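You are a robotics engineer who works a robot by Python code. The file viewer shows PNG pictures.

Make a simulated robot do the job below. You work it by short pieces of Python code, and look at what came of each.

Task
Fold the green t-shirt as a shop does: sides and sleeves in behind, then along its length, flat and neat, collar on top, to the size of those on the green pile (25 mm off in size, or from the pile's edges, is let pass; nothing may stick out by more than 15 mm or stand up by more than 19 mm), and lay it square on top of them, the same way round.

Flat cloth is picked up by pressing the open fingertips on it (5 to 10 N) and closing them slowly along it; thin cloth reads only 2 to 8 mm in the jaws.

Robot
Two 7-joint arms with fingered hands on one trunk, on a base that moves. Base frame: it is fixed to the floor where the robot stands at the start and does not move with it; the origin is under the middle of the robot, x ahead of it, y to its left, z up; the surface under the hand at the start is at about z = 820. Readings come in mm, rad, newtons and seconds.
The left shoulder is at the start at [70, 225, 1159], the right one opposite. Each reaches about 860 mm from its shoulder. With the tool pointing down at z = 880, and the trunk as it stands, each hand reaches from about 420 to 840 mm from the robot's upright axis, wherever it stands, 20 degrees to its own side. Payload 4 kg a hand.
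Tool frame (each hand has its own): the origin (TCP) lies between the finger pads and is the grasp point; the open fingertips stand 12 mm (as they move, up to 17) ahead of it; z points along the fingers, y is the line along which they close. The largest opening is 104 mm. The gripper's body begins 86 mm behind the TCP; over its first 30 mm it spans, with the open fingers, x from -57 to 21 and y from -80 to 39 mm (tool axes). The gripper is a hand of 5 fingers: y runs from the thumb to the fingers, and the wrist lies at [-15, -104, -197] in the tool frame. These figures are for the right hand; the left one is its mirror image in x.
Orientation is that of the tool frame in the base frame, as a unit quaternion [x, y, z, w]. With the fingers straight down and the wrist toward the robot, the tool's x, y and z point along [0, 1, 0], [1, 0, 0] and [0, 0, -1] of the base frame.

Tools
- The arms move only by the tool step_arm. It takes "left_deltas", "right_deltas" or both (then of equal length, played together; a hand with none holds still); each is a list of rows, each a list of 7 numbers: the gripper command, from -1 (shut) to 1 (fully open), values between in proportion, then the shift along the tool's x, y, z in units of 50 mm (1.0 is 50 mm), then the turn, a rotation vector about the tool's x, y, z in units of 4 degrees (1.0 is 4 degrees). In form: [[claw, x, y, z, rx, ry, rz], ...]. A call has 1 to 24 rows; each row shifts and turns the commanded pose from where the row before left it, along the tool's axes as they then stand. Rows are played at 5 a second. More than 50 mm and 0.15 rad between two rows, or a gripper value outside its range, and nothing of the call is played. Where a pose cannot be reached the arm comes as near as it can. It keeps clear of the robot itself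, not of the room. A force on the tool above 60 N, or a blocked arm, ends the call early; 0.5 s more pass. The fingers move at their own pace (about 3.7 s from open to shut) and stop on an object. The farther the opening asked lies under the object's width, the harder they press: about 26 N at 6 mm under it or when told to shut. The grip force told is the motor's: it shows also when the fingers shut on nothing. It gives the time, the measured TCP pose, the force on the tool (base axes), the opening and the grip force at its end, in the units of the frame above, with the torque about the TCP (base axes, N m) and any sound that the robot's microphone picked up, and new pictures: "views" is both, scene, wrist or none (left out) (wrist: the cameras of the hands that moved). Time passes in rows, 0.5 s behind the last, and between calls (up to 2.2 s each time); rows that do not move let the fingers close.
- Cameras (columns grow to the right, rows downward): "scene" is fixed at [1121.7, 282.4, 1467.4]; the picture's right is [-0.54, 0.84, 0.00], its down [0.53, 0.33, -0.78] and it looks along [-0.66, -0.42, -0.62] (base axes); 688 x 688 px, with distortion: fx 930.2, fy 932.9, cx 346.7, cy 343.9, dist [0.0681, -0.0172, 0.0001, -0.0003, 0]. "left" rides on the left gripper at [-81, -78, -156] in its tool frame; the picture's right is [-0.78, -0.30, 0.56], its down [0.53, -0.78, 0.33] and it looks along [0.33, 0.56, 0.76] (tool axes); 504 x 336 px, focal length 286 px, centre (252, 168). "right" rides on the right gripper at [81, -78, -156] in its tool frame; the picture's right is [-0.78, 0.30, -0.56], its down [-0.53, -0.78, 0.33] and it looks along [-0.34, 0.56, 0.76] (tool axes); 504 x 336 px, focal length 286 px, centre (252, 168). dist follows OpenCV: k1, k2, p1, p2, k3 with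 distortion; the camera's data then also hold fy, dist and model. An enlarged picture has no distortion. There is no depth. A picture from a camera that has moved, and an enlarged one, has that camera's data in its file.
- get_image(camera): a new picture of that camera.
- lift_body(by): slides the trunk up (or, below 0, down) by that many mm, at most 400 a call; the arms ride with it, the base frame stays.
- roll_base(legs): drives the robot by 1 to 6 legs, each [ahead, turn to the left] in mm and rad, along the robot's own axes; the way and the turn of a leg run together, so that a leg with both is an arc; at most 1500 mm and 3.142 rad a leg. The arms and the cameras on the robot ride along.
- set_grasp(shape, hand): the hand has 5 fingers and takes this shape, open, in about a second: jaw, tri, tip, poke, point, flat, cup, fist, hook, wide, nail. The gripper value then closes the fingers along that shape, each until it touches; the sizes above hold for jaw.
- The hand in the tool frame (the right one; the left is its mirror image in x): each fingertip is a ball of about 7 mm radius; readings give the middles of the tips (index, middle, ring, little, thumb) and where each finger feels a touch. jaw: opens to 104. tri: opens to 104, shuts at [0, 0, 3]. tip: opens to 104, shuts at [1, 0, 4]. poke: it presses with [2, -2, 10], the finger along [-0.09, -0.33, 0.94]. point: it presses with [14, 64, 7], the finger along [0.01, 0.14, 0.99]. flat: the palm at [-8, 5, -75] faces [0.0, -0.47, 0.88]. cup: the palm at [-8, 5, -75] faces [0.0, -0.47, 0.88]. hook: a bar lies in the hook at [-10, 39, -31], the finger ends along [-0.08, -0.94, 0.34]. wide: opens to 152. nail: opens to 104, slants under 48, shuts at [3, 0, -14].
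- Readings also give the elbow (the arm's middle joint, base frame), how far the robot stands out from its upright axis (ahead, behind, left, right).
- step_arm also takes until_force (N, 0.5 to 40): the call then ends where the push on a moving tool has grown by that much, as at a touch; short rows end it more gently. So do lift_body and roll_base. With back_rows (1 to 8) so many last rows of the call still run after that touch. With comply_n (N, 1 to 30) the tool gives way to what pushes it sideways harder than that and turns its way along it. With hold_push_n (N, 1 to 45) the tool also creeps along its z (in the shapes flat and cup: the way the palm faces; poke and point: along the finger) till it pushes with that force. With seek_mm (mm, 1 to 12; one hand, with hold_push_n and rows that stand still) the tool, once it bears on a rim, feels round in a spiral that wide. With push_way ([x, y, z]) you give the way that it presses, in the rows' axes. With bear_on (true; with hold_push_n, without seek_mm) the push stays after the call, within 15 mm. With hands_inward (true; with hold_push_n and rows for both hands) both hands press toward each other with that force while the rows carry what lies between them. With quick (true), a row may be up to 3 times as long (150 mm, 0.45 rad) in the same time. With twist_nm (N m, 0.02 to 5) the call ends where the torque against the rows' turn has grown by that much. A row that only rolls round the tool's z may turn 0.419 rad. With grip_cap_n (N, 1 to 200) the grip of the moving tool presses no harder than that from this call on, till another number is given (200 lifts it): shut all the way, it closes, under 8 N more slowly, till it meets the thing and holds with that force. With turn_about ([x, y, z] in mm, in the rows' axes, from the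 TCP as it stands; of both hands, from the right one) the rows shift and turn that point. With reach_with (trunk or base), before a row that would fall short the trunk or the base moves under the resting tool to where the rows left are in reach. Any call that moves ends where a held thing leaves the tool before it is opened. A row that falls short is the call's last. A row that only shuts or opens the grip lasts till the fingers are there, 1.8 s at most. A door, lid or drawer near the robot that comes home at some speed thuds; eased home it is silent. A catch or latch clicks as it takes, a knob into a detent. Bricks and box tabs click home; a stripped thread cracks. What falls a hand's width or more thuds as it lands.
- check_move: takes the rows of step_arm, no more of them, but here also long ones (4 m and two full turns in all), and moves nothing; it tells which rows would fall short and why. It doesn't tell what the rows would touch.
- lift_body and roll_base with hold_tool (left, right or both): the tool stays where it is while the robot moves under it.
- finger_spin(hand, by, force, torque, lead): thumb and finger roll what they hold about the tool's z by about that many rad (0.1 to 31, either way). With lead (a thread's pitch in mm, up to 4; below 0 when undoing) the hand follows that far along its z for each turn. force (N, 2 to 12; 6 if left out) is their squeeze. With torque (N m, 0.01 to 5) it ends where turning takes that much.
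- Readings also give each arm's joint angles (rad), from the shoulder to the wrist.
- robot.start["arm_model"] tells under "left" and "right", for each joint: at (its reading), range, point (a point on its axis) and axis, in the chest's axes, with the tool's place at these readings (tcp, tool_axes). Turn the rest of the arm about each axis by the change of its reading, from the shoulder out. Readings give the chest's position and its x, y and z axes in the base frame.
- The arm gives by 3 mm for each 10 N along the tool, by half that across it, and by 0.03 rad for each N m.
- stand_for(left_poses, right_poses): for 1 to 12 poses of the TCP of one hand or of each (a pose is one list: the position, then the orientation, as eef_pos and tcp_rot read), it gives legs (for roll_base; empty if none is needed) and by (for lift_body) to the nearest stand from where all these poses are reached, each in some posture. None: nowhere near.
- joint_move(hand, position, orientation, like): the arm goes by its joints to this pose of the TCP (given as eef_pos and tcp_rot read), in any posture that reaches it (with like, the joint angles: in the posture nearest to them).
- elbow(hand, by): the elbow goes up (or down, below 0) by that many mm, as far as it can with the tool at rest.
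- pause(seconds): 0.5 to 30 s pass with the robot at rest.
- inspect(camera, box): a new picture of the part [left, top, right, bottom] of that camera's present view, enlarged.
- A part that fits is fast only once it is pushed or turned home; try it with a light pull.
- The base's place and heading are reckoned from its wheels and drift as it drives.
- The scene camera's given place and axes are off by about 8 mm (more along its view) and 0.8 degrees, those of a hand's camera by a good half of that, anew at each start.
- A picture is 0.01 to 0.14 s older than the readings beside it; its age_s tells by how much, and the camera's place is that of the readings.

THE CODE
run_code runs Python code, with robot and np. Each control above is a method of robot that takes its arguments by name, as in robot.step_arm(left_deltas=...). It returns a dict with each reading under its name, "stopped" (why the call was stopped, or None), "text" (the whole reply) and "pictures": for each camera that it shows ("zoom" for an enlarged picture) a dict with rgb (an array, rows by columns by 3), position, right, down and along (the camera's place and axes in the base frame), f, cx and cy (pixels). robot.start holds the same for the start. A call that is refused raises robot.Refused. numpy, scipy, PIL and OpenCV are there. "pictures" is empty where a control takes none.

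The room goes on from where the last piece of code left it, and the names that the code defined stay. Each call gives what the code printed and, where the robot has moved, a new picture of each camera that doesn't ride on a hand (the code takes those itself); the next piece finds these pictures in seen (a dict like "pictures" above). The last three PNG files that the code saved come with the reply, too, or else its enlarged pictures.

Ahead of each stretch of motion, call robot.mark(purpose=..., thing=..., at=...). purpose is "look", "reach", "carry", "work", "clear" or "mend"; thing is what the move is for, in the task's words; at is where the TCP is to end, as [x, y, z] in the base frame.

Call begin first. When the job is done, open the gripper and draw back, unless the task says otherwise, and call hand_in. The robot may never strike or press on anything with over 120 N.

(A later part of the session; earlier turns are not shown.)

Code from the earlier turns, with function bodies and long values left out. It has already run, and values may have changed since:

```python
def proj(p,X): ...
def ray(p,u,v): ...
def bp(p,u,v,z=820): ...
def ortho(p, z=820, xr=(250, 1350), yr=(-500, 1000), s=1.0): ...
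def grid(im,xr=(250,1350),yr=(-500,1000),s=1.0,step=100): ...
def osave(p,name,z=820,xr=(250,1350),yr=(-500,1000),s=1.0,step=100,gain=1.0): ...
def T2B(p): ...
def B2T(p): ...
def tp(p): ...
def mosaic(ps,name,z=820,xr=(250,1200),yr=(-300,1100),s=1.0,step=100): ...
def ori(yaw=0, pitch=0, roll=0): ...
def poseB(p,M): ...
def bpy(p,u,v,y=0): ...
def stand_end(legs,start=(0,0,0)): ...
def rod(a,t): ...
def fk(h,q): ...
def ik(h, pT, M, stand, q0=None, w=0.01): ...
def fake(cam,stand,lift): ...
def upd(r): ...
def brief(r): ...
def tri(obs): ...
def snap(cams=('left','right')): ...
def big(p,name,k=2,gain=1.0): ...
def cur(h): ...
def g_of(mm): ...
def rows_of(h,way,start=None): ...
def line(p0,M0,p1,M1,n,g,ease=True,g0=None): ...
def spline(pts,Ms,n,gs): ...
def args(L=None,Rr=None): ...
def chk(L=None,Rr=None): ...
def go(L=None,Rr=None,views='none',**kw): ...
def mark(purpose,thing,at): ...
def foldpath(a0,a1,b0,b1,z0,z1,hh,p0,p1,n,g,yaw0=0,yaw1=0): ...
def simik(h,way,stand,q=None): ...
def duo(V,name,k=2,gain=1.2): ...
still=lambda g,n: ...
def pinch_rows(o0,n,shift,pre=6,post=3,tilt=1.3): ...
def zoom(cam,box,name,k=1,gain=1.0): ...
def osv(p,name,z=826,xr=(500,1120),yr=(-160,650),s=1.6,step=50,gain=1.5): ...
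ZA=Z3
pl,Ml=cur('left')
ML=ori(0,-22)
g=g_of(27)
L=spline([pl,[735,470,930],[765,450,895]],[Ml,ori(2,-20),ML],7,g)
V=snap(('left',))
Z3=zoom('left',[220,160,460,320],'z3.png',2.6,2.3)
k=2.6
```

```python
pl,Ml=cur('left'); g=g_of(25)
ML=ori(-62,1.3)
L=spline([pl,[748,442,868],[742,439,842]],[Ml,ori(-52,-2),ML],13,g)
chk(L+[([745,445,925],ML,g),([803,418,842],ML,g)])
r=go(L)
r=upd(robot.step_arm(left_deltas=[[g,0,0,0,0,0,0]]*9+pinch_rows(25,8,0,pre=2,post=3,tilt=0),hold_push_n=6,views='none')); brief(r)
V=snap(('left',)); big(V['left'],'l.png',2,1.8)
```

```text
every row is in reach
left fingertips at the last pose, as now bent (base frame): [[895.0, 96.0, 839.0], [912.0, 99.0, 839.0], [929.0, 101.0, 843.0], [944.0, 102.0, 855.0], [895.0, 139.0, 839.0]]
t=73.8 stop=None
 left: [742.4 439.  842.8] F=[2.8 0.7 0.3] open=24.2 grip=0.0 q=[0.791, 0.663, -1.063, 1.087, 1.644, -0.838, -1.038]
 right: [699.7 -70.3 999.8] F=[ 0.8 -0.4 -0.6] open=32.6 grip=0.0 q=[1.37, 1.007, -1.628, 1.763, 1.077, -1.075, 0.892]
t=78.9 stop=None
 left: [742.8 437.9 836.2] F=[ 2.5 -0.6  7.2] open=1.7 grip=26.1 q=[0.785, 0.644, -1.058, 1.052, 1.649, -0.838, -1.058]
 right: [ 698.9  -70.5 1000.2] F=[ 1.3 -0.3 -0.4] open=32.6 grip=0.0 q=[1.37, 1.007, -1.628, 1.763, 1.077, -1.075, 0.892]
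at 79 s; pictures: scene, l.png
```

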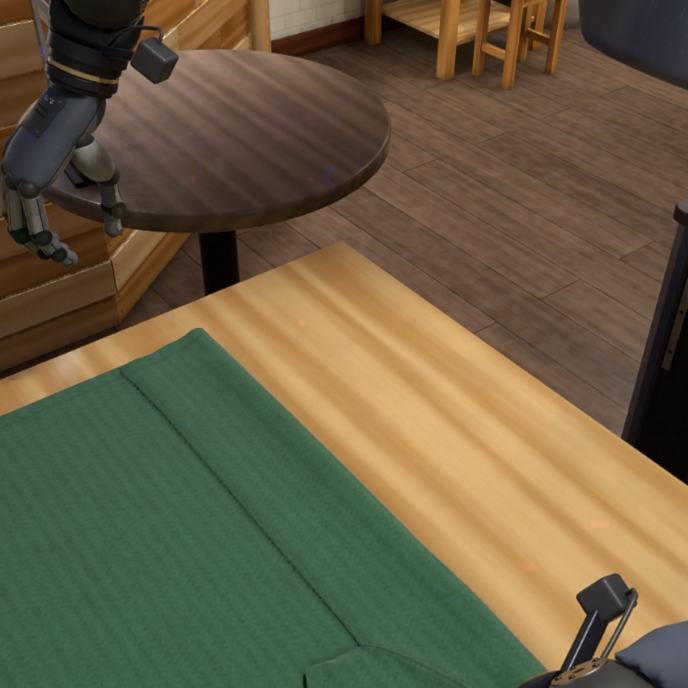

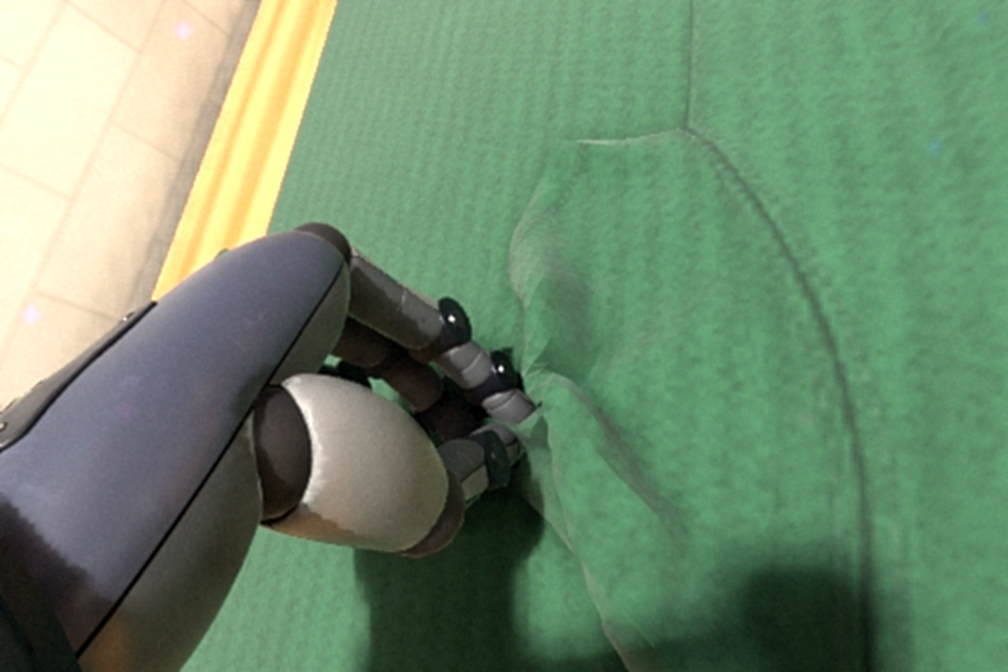

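```python
Z3=zoom('left',[200,160,320,240],'z0.png',2,2.0)
pl,Ml=cur('left')
r=go(line(pl,Ml,pl+[4,0,32],Ml,5,-1))
Z3=zoom('left',[170,120,380,260],'z3.png',2.4,2.0)
```

```text
t=80.3 stop=None
 left: [746.9 438.3 865.7] F=[ 0.8  0.4 -1.3] open=0.0 grip=25.7 q=[0.819, 0.682, -1.054, 1.131, 1.623, -0.873, -0.979]
 right: [ 699.6  -70.3 1000. ] F=[ 1.  -0.3  0. ] open=32.6 grip=0.1 q=[1.37, 1.007, -1.628, 1.763, 1.077, -1.075, 0.892]
at 80 s; pictures: scene, z0.png, z3.png
```

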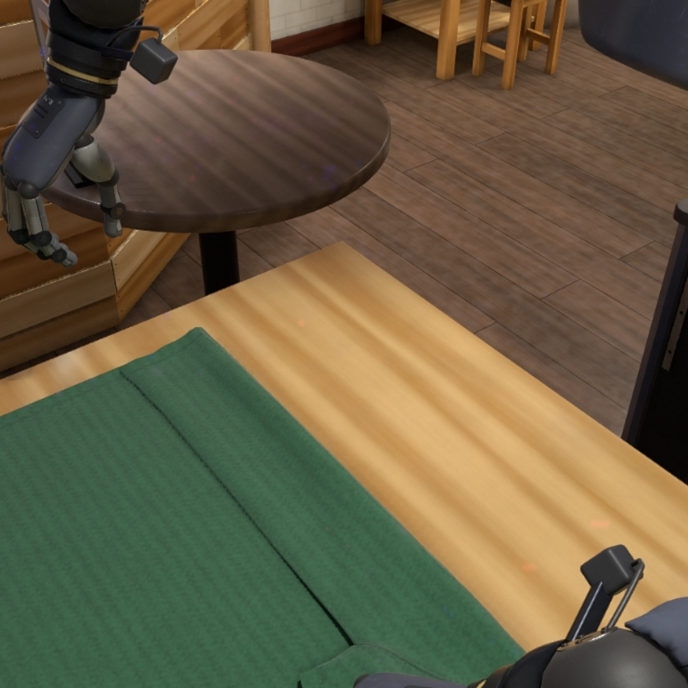

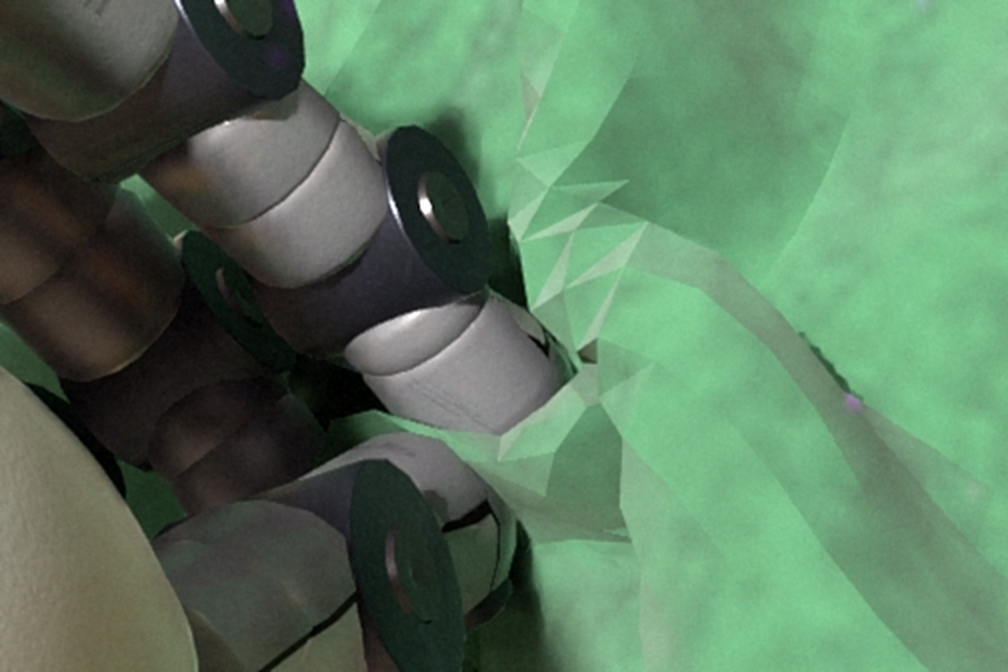

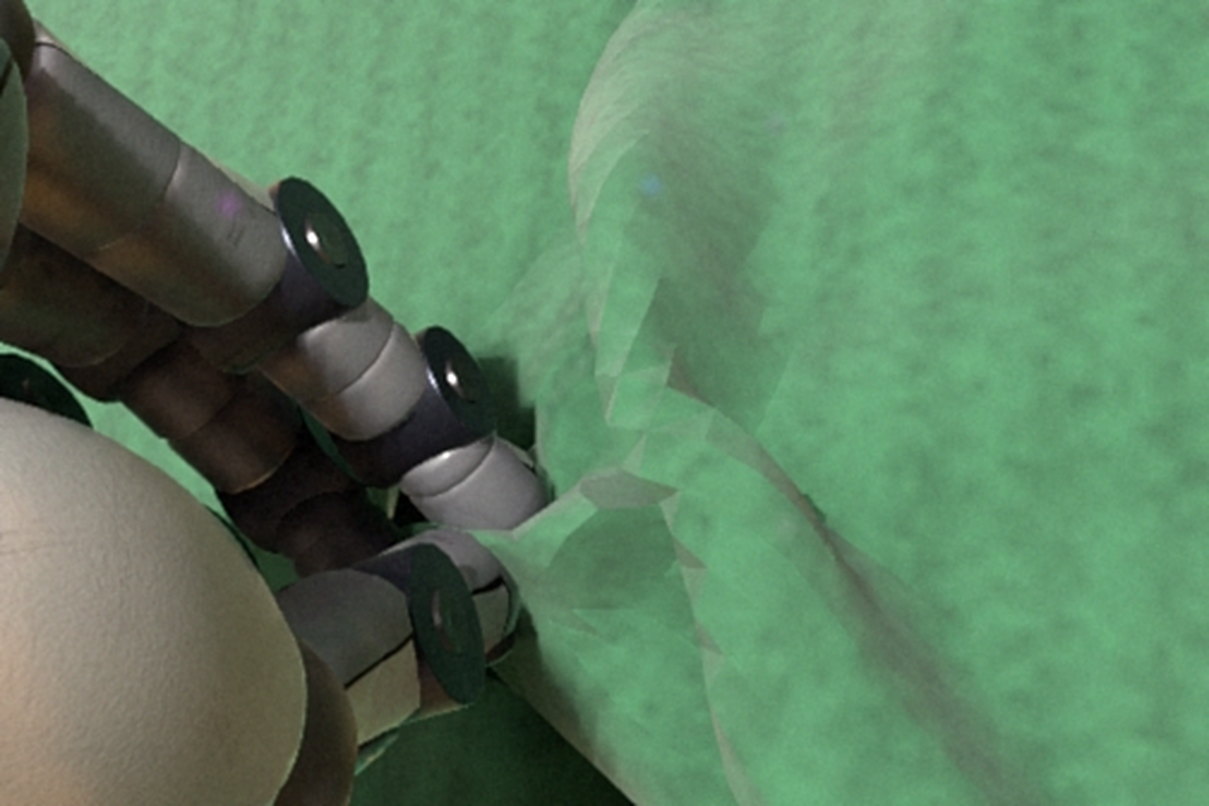

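```python
pl,Ml=cur('left')
r=go(line(pl,Ml,[752,440,928],ori(-62,0,0),7,-1))
V=snap(('left',)); big(V['left'],'l.png',2.4,1.8)
Z3=zoom('left',[200,100,440,260],'z3.png',2.4,2.0)
```

```text
t=82.3 stop=None
 left: [751.1 439.7 927.4] F=[ 0.1 -0.2  1. ] open=0.0 grip=26.2 q=[0.904, 0.742, -1.051, 1.257, 1.578, -0.977, -0.836]
 right: [699.9 -70.4 999.7] F=[ 0.9 -0.1  0. ] open=32.6 grip=0.1 q=[1.37, 1.007, -1.628, 1.763, 1.077, -1.075, 0.892]
at 83 s; pictures: scene, l.png, z3.png
```

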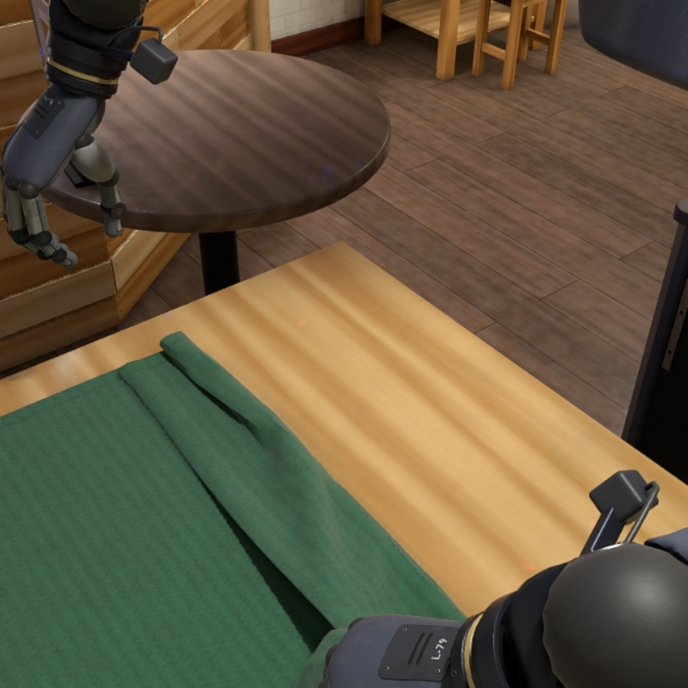

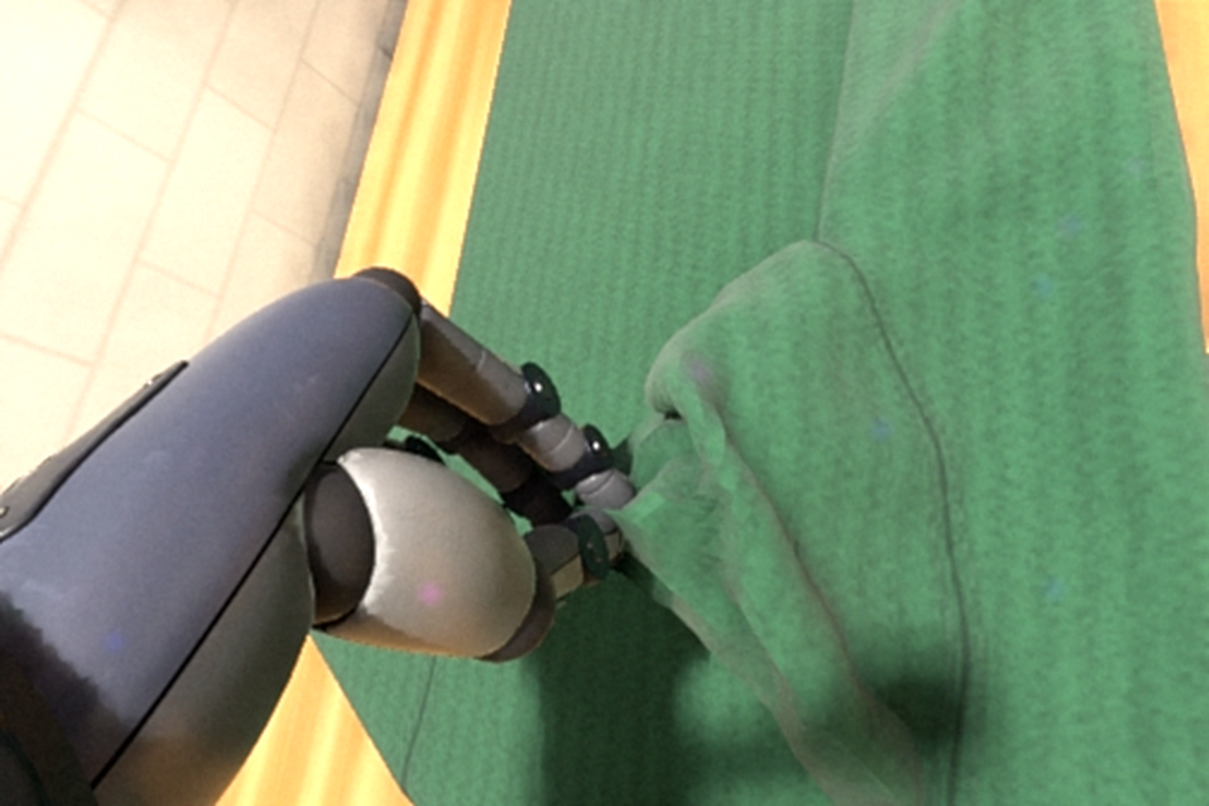

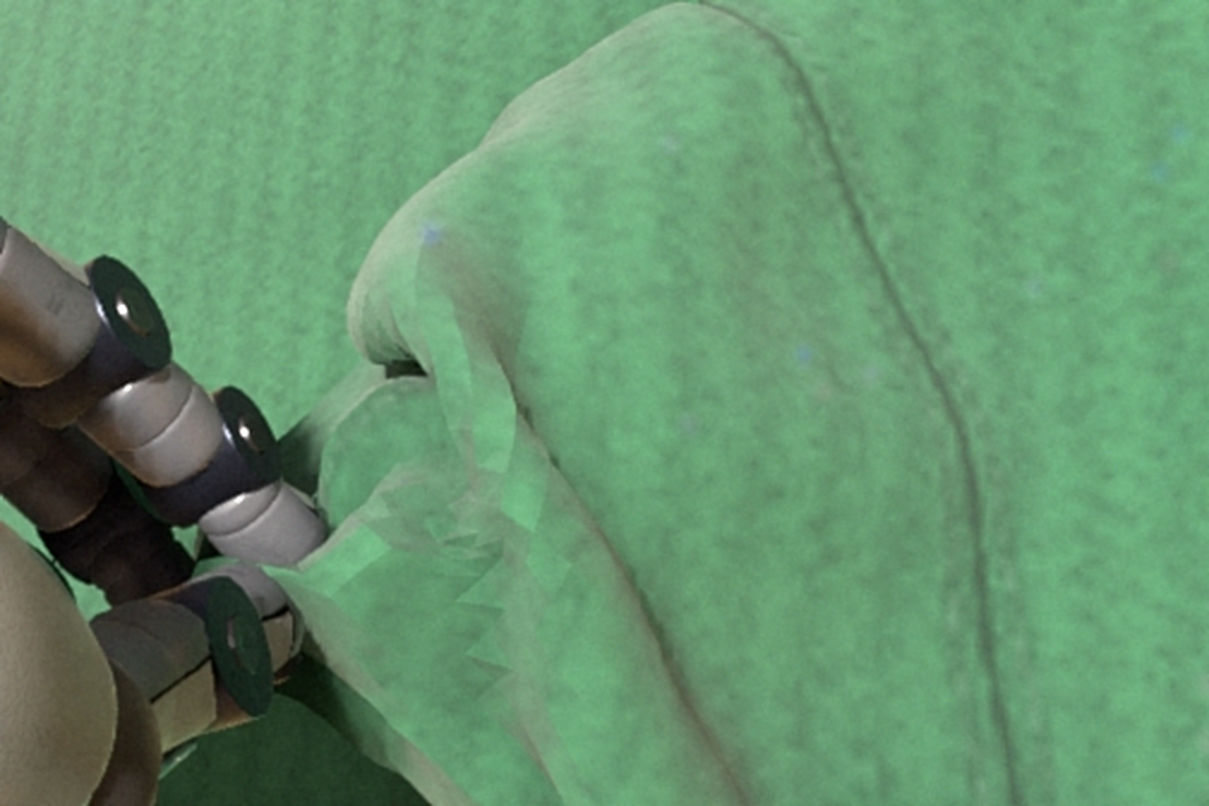

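```python
V=snap(('left','scene','right'))
osv(V['scene'],'ms.png',826,(500,850),(-160,500)); osv(V['left'],'ml.png',824,(500,1000),(-160,650))
zoom('scene',[100,310,420,630],'z1.png',1.5,1.6);
```

```text
at 83 s; pictures: ms.png, ml.png, z1.png
```

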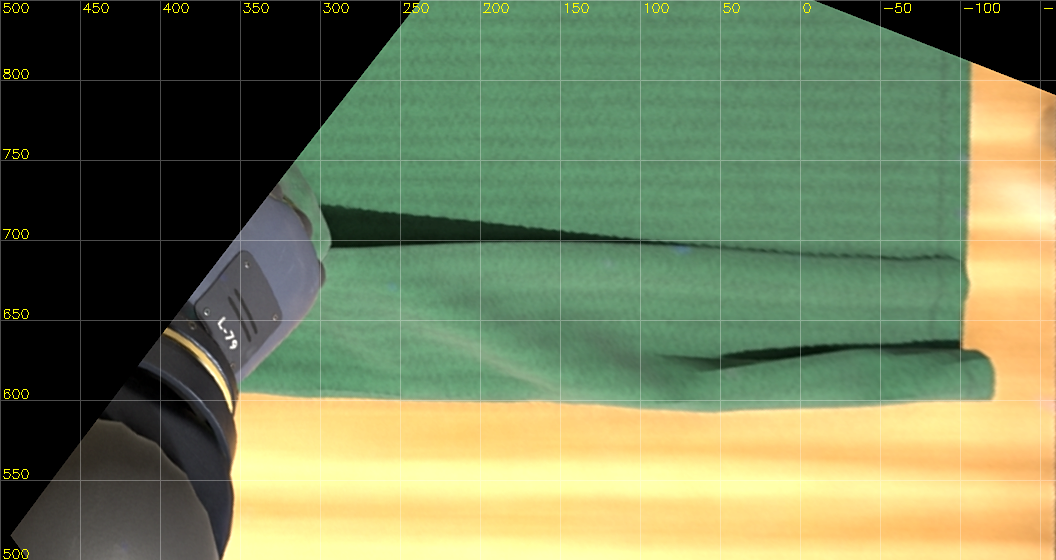

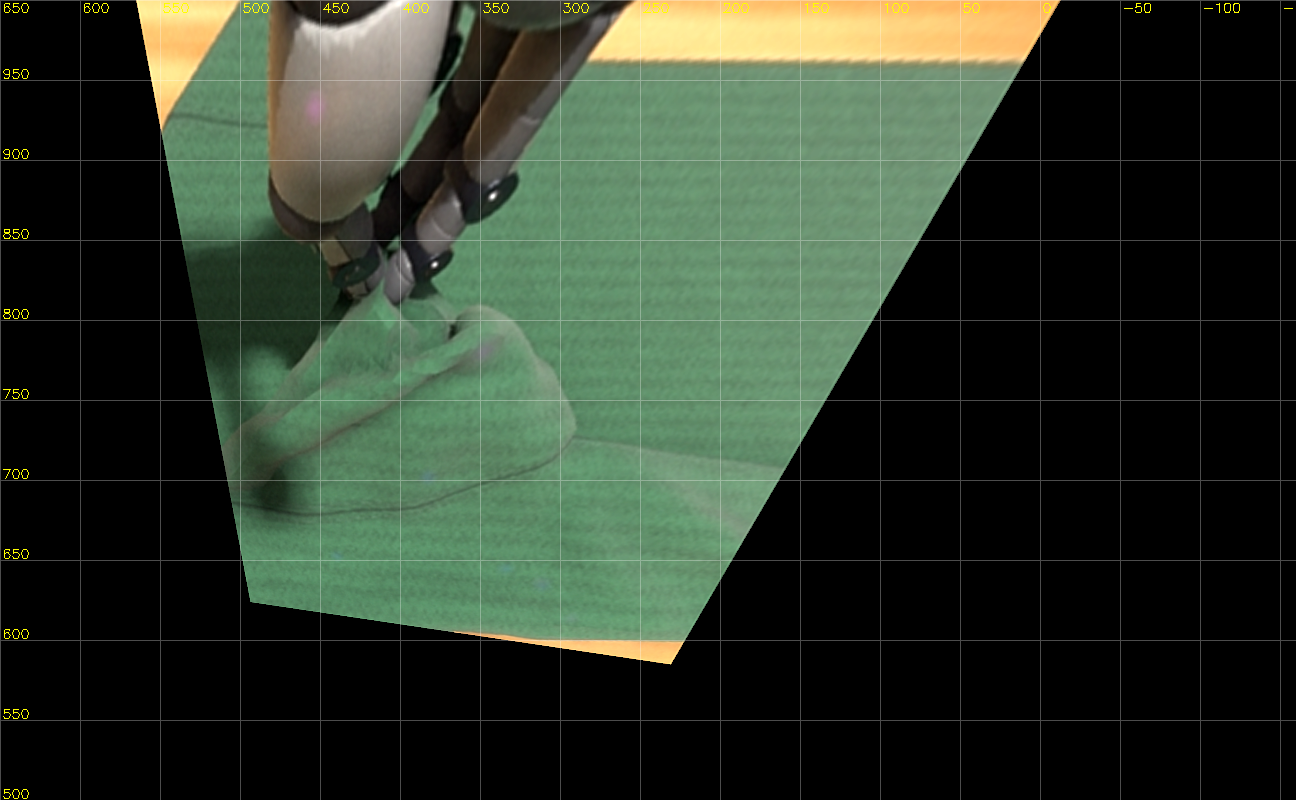

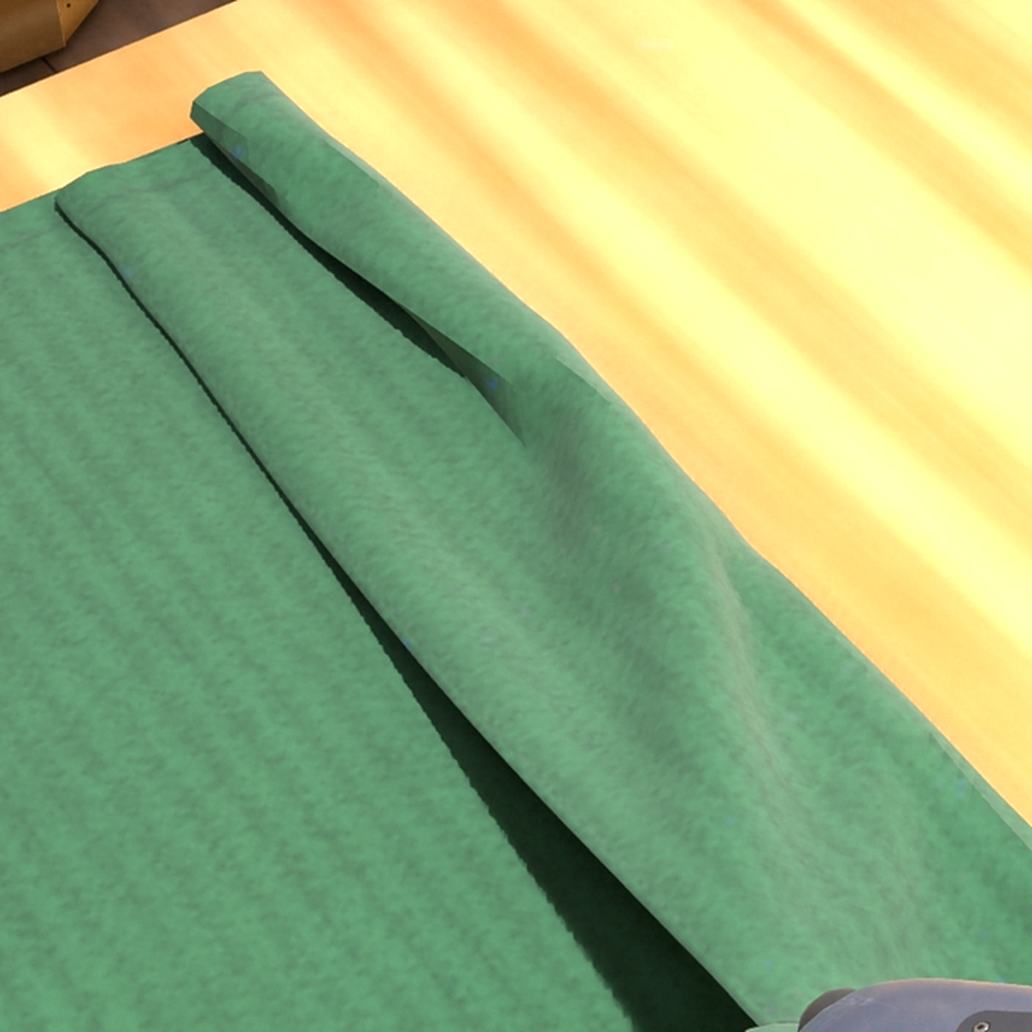

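```python
pr,Mr=cur('right'); pl,Ml=cur('left')
MR=ori(62,22)
Rr=spline([pr,[630,150,985],[620,370,930],[652,466,895]],[Mr,ori(25,2),ori(52,18),MR],20,[g_of(32),-1,-1,-1])
Rr2=Rr+[([655,472,840],MR,-1)]
print(robot.check_move(right_deltas=rows_of('right',Rr2))['text'])
print(simik('right',Rr2[::4],(150,214,0,1320)))
```

```text
every row is in reach
right fingertips at the last pose, as now bent (base frame): [[790.0, 241.0, 846.0], [801.0, 228.0, 846.0], [812.0, 215.0, 850.0], [820.0, 202.0, 862.0], [760.0, 206.0, 829.0]]
[(1.82, -1.07, 0.0), (2.03, -1.07, 0.0), (2.06, -1.08, 0.0), (1.86, -0.88, 0.0), (1.5, -0.57, 0.0), (0.89, -0.16, 0.0)]
at 83 s; pictures: scene
```

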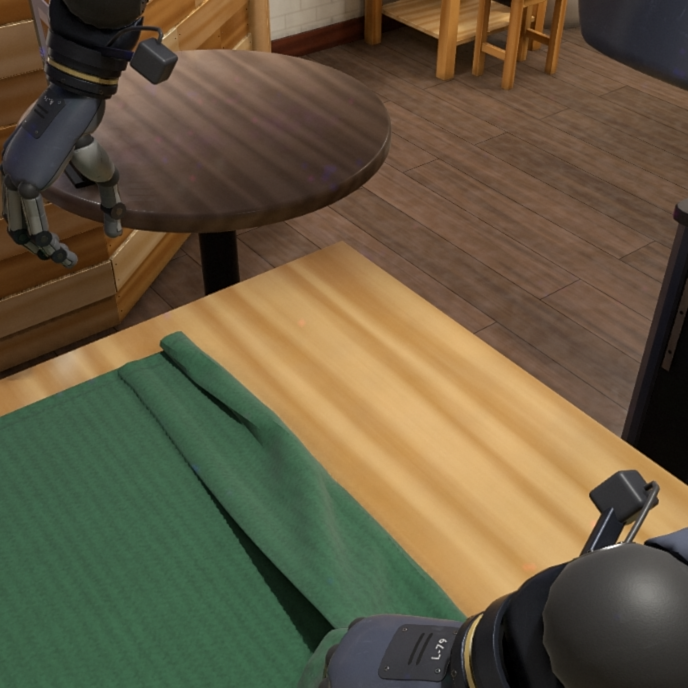

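```python
mark('mend','hold down the near shoulder of the green t-shirt',[642,472,839])
Rr=spline([pr,[620,150,985],[605,370,935],[636,466,890]],[Mr,ori(25,2),ori(52,18),MR],20,[g_of(32),-1,-1,-1])
L=line(pl,Ml,[754,440,905],Ml,20,-1)
chk(L+L[-1:],Rr+[([642,472,840],MR,-1)])
r=go(L,Rr)
V=snap(); duo(V,'duo.png',1.9,1.6)
```

```text
every row is in reach
left fingertips at the last pose, as now bent (base frame): [[855.0, 146.0, 901.0], [872.0, 151.0, 903.0], [888.0, 158.0, 905.0], [903.0, 158.0, 918.0], [861.0, 157.0, 906.0]]
right fingertips at the last pose, as now bent (base frame): [[778.0, 245.0, 846.0], [789.0, 233.0, 846.0], [800.0, 219.0, 850.0], [808.0, 206.0, 862.0], [748.0, 210.0, 829.0]]
t=87.1 stop=None
 left: [754.7 440.1 906. ] F=[0.  0.  2.3] open=0.0 grip=25.8 q=[0.885, 0.709, -1.051, 1.192, 1.583, -0.955, -0.888]
 right: [635.7 467.2 891. ] F=[-0.5 -0.7  2.2] open=0.0 grip=3.1 q=[1.021, -0.061, -1.772, 1.189, 0.244, -0.342, 0.977]
at 87 s; pictures: scene, duo.png
```

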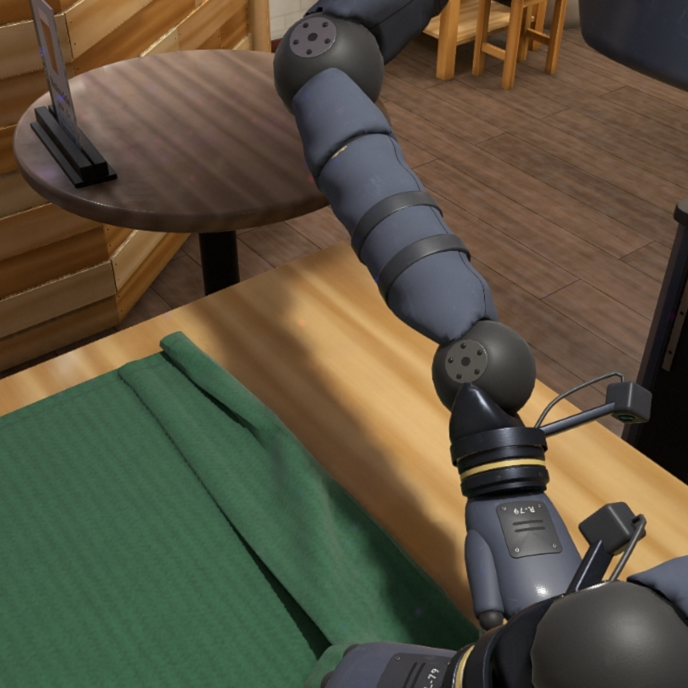

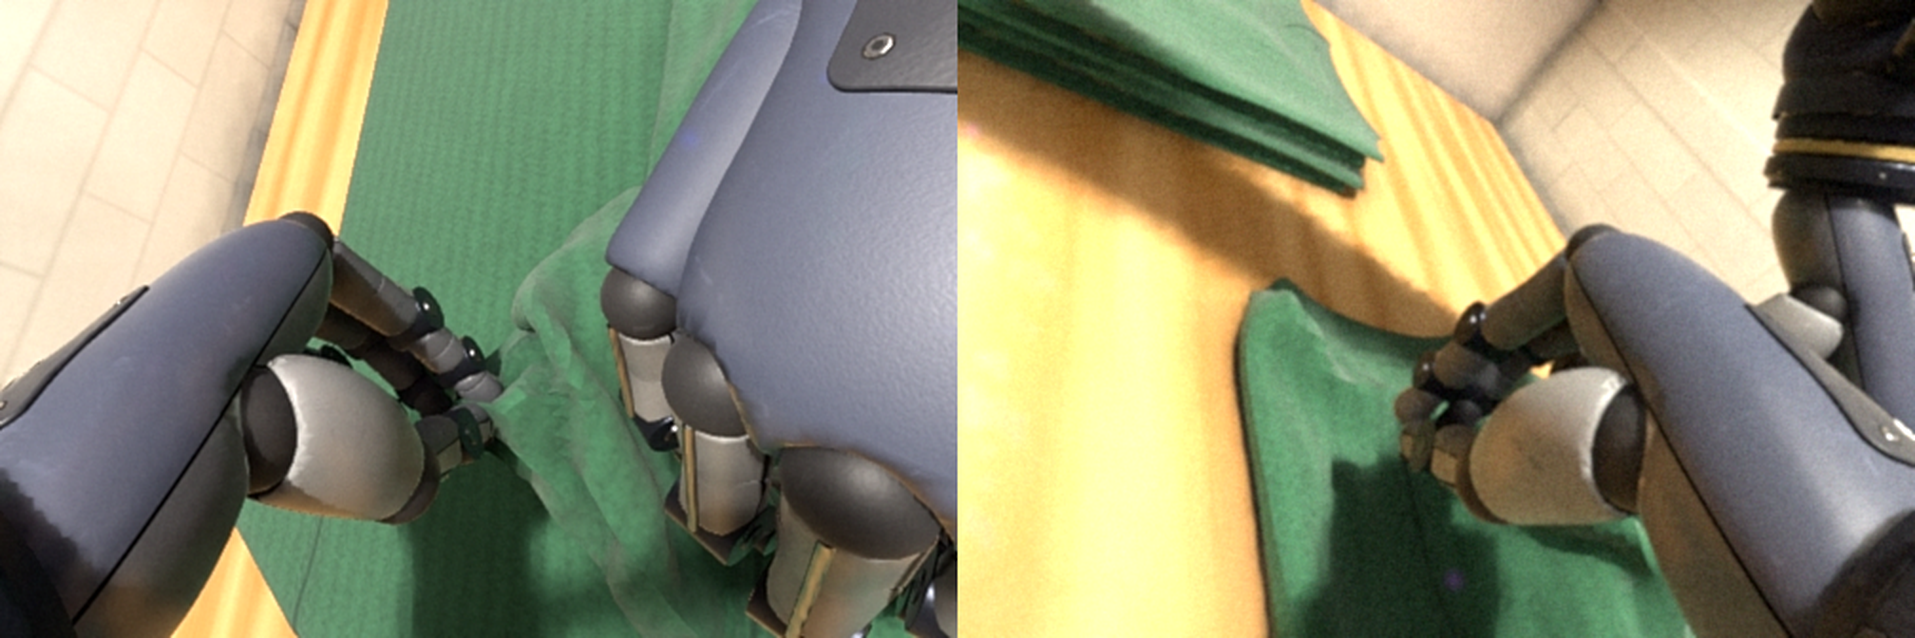

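```python
pr,Mr=cur('right')
r=go(None,line(pr,Mr,[640,472,846],MR,5,-1))
pr,Mr=cur('right')
r=go(None,line(pr,Mr,[640,472,833],MR,7,-1,ease=False),until_force=5)
V=snap(); duo(V,'duo0.png',1.9,1.6)
pl,Ml=cur('left')
mark('mend','pull the near sleeve of the green t-shirt straight',[775,430,930])
r=go(line(pl,Ml,[775,430,930],Ml,8,-1))
V=snap(); duo(V,'duo.png',1.9,1.6)
Z3=zoom('left',[200,100,440,260],'z3.png',2.4,2.0)
```

```text
t=88.5 stop=None
 left: [754.9 440.4 905.6] F=[-0.2 -0.6  1.9] open=0.0 grip=26.4 q=[0.883, 0.707, -1.049, 1.187, 1.585, -0.955, -0.892]
 right: [639.9 471.6 845.9] F=[ 0.6 -0.2  0.1] open=0.0 grip=2.8 q=[0.887, -0.122, -1.695, 0.988, 0.265, -0.232, 0.799]
t=90.3 stop=None
 left: [754.8 440.3 905.7] F=[-0.1 -0.5  1.8] open=0.0 grip=25.9 q=[0.883, 0.707, -1.049, 1.187, 1.585, -0.955, -0.892]
 right: [639.4 472.2 833.3] F=[ 1.2 -1.4  1.9] open=0.0 grip=26.4 q=[0.86, -0.141, -1.691, 0.93, 0.25, -0.195, 0.791]
t=92.3 stop=None
 left: [774.4 429.5 929.7] F=[-2.8  0.1 -0.4] open=0.0 grip=25.9 q=[0.963, 0.67, -1.08, 1.143, 1.597, -0.988, -0.867]
 right: [639.7 471.9 833.9] F=[ 1.5 -1.7  0.8] open=0.0 grip=25.9 q=[0.866, -0.141, -1.691, 0.939, 0.255, -0.216, 0.794]
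at 93 s; pictures: scene, duo0.png, duo.png, z3.png
```

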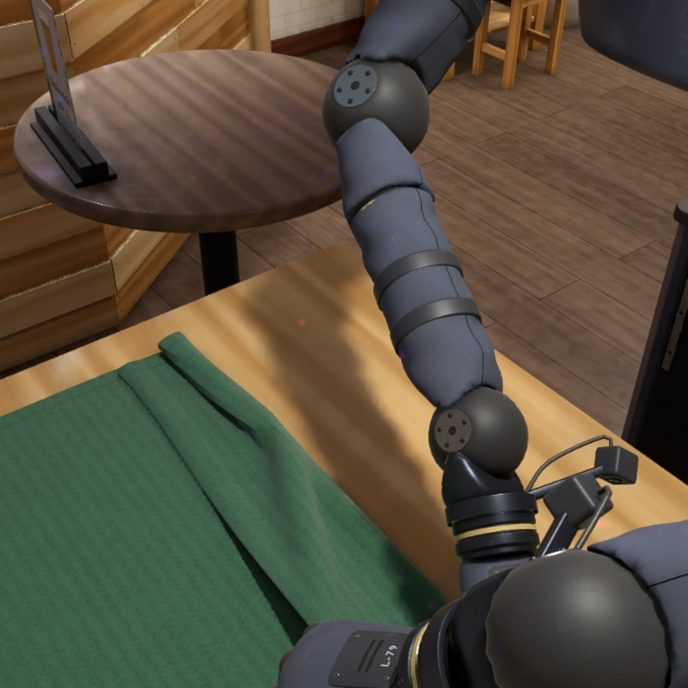

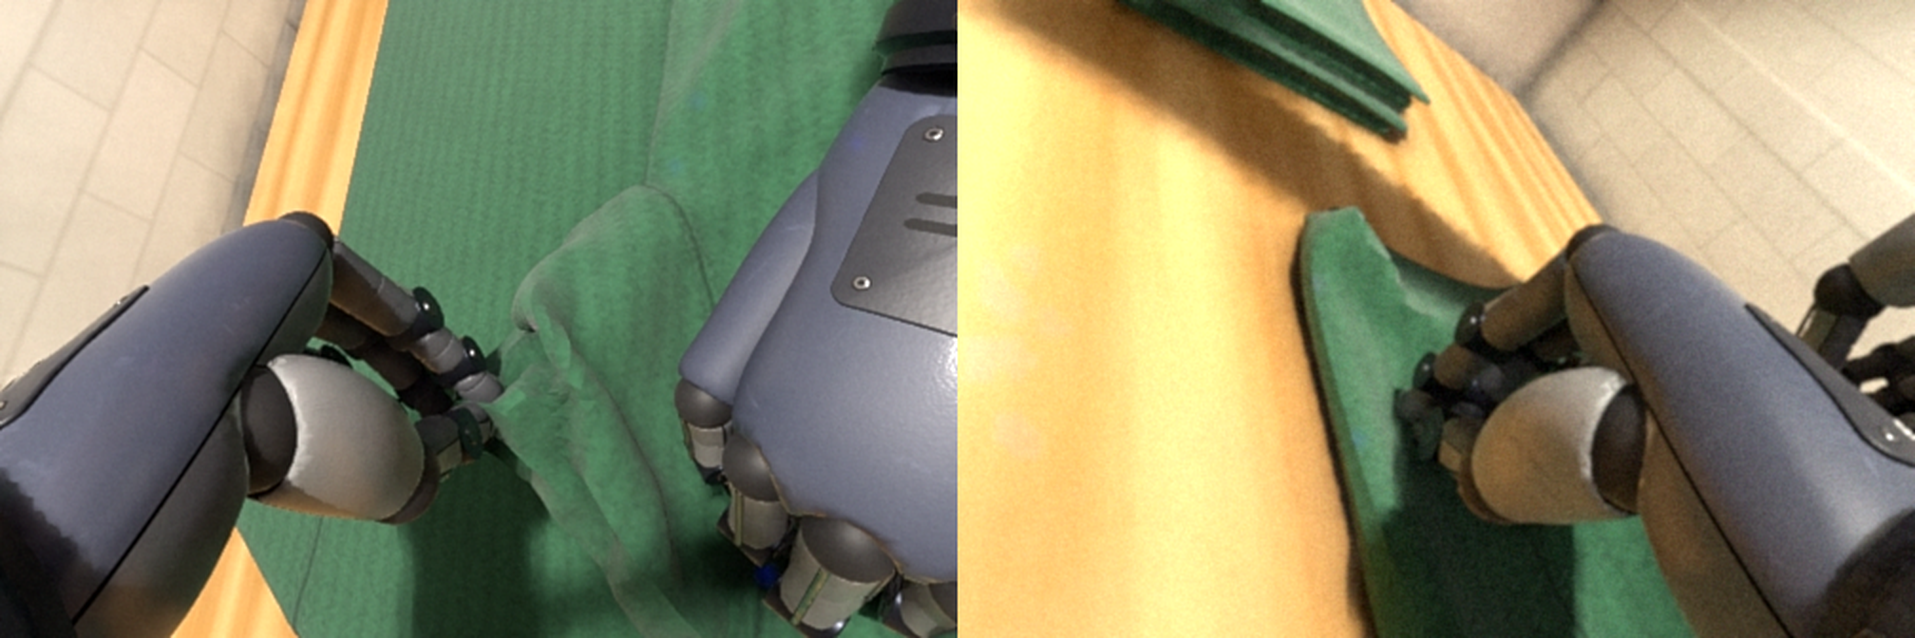

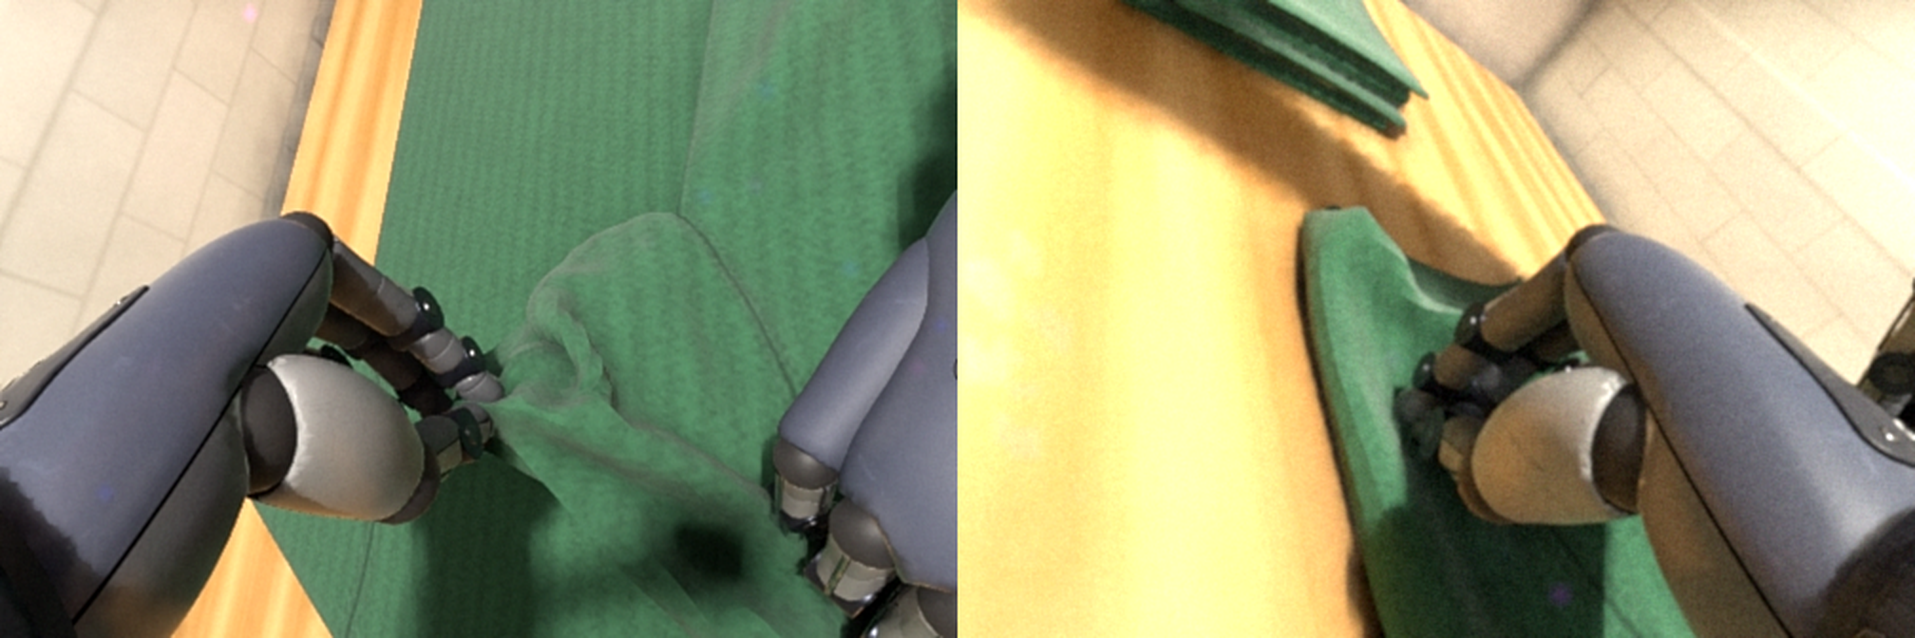

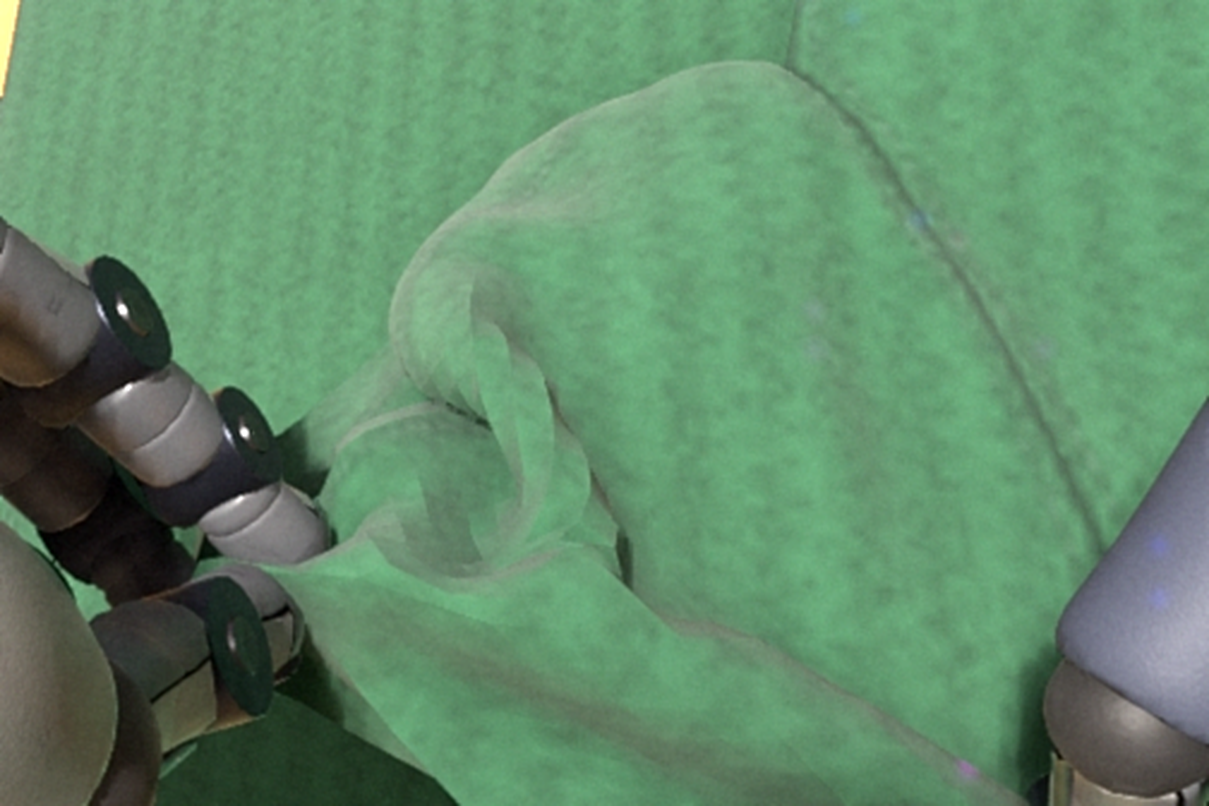

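```python
pr,Mr=cur('right'); pl,Ml=cur('left')
Rr=line(pr,Mr,pr+[0,0,-2.5],Mr,2,-1); Rr+=Rr[-1:]*7
L=[(pl,Ml,-1)]*2+line(pl,Ml,[792,426,944],Ml,7,-1)
r=go(L,Rr); print(r['right_fingertips'],r['left_fingertips'])
V=snap(); duo(V,'duo.png',1.9,1.6)
Z3=zoom('left',[200,100,470,280],'z3.png',2.4,2.0)
```

```text
t=95.1 stop=None
 left: [791.1 426.3 943.4] F=[-5.   0.6 -2.7] open=0.0 grip=26.0 q=[1.009, 0.625, -1.072, 1.068, 1.6, -1.026, -0.888]
 right: [640.8 472.1 833.3] F=[ 2.9 -2.6  5.5] open=0.0 grip=26.0 q=[0.862, -0.145, -1.688, 0.927, 0.255, -0.202, 0.792]
[[6.1, 5.0, 3.8], [-12.0, 3.6, 3.0], [-27.6, -0.4, 0.4], [-43.3, 2.0, -11.9], [-1.5, 2.2, -0.1]] [[-5.5, 8.1, 5.5], [11.1, 7.3, 4.5], [27.7, 1.1, 1.1], [42.9, 3.5, -12.1], [1.0, -1.3, 0.2]]
at 96 s; pictures: scene, duo.png, z3.png
```

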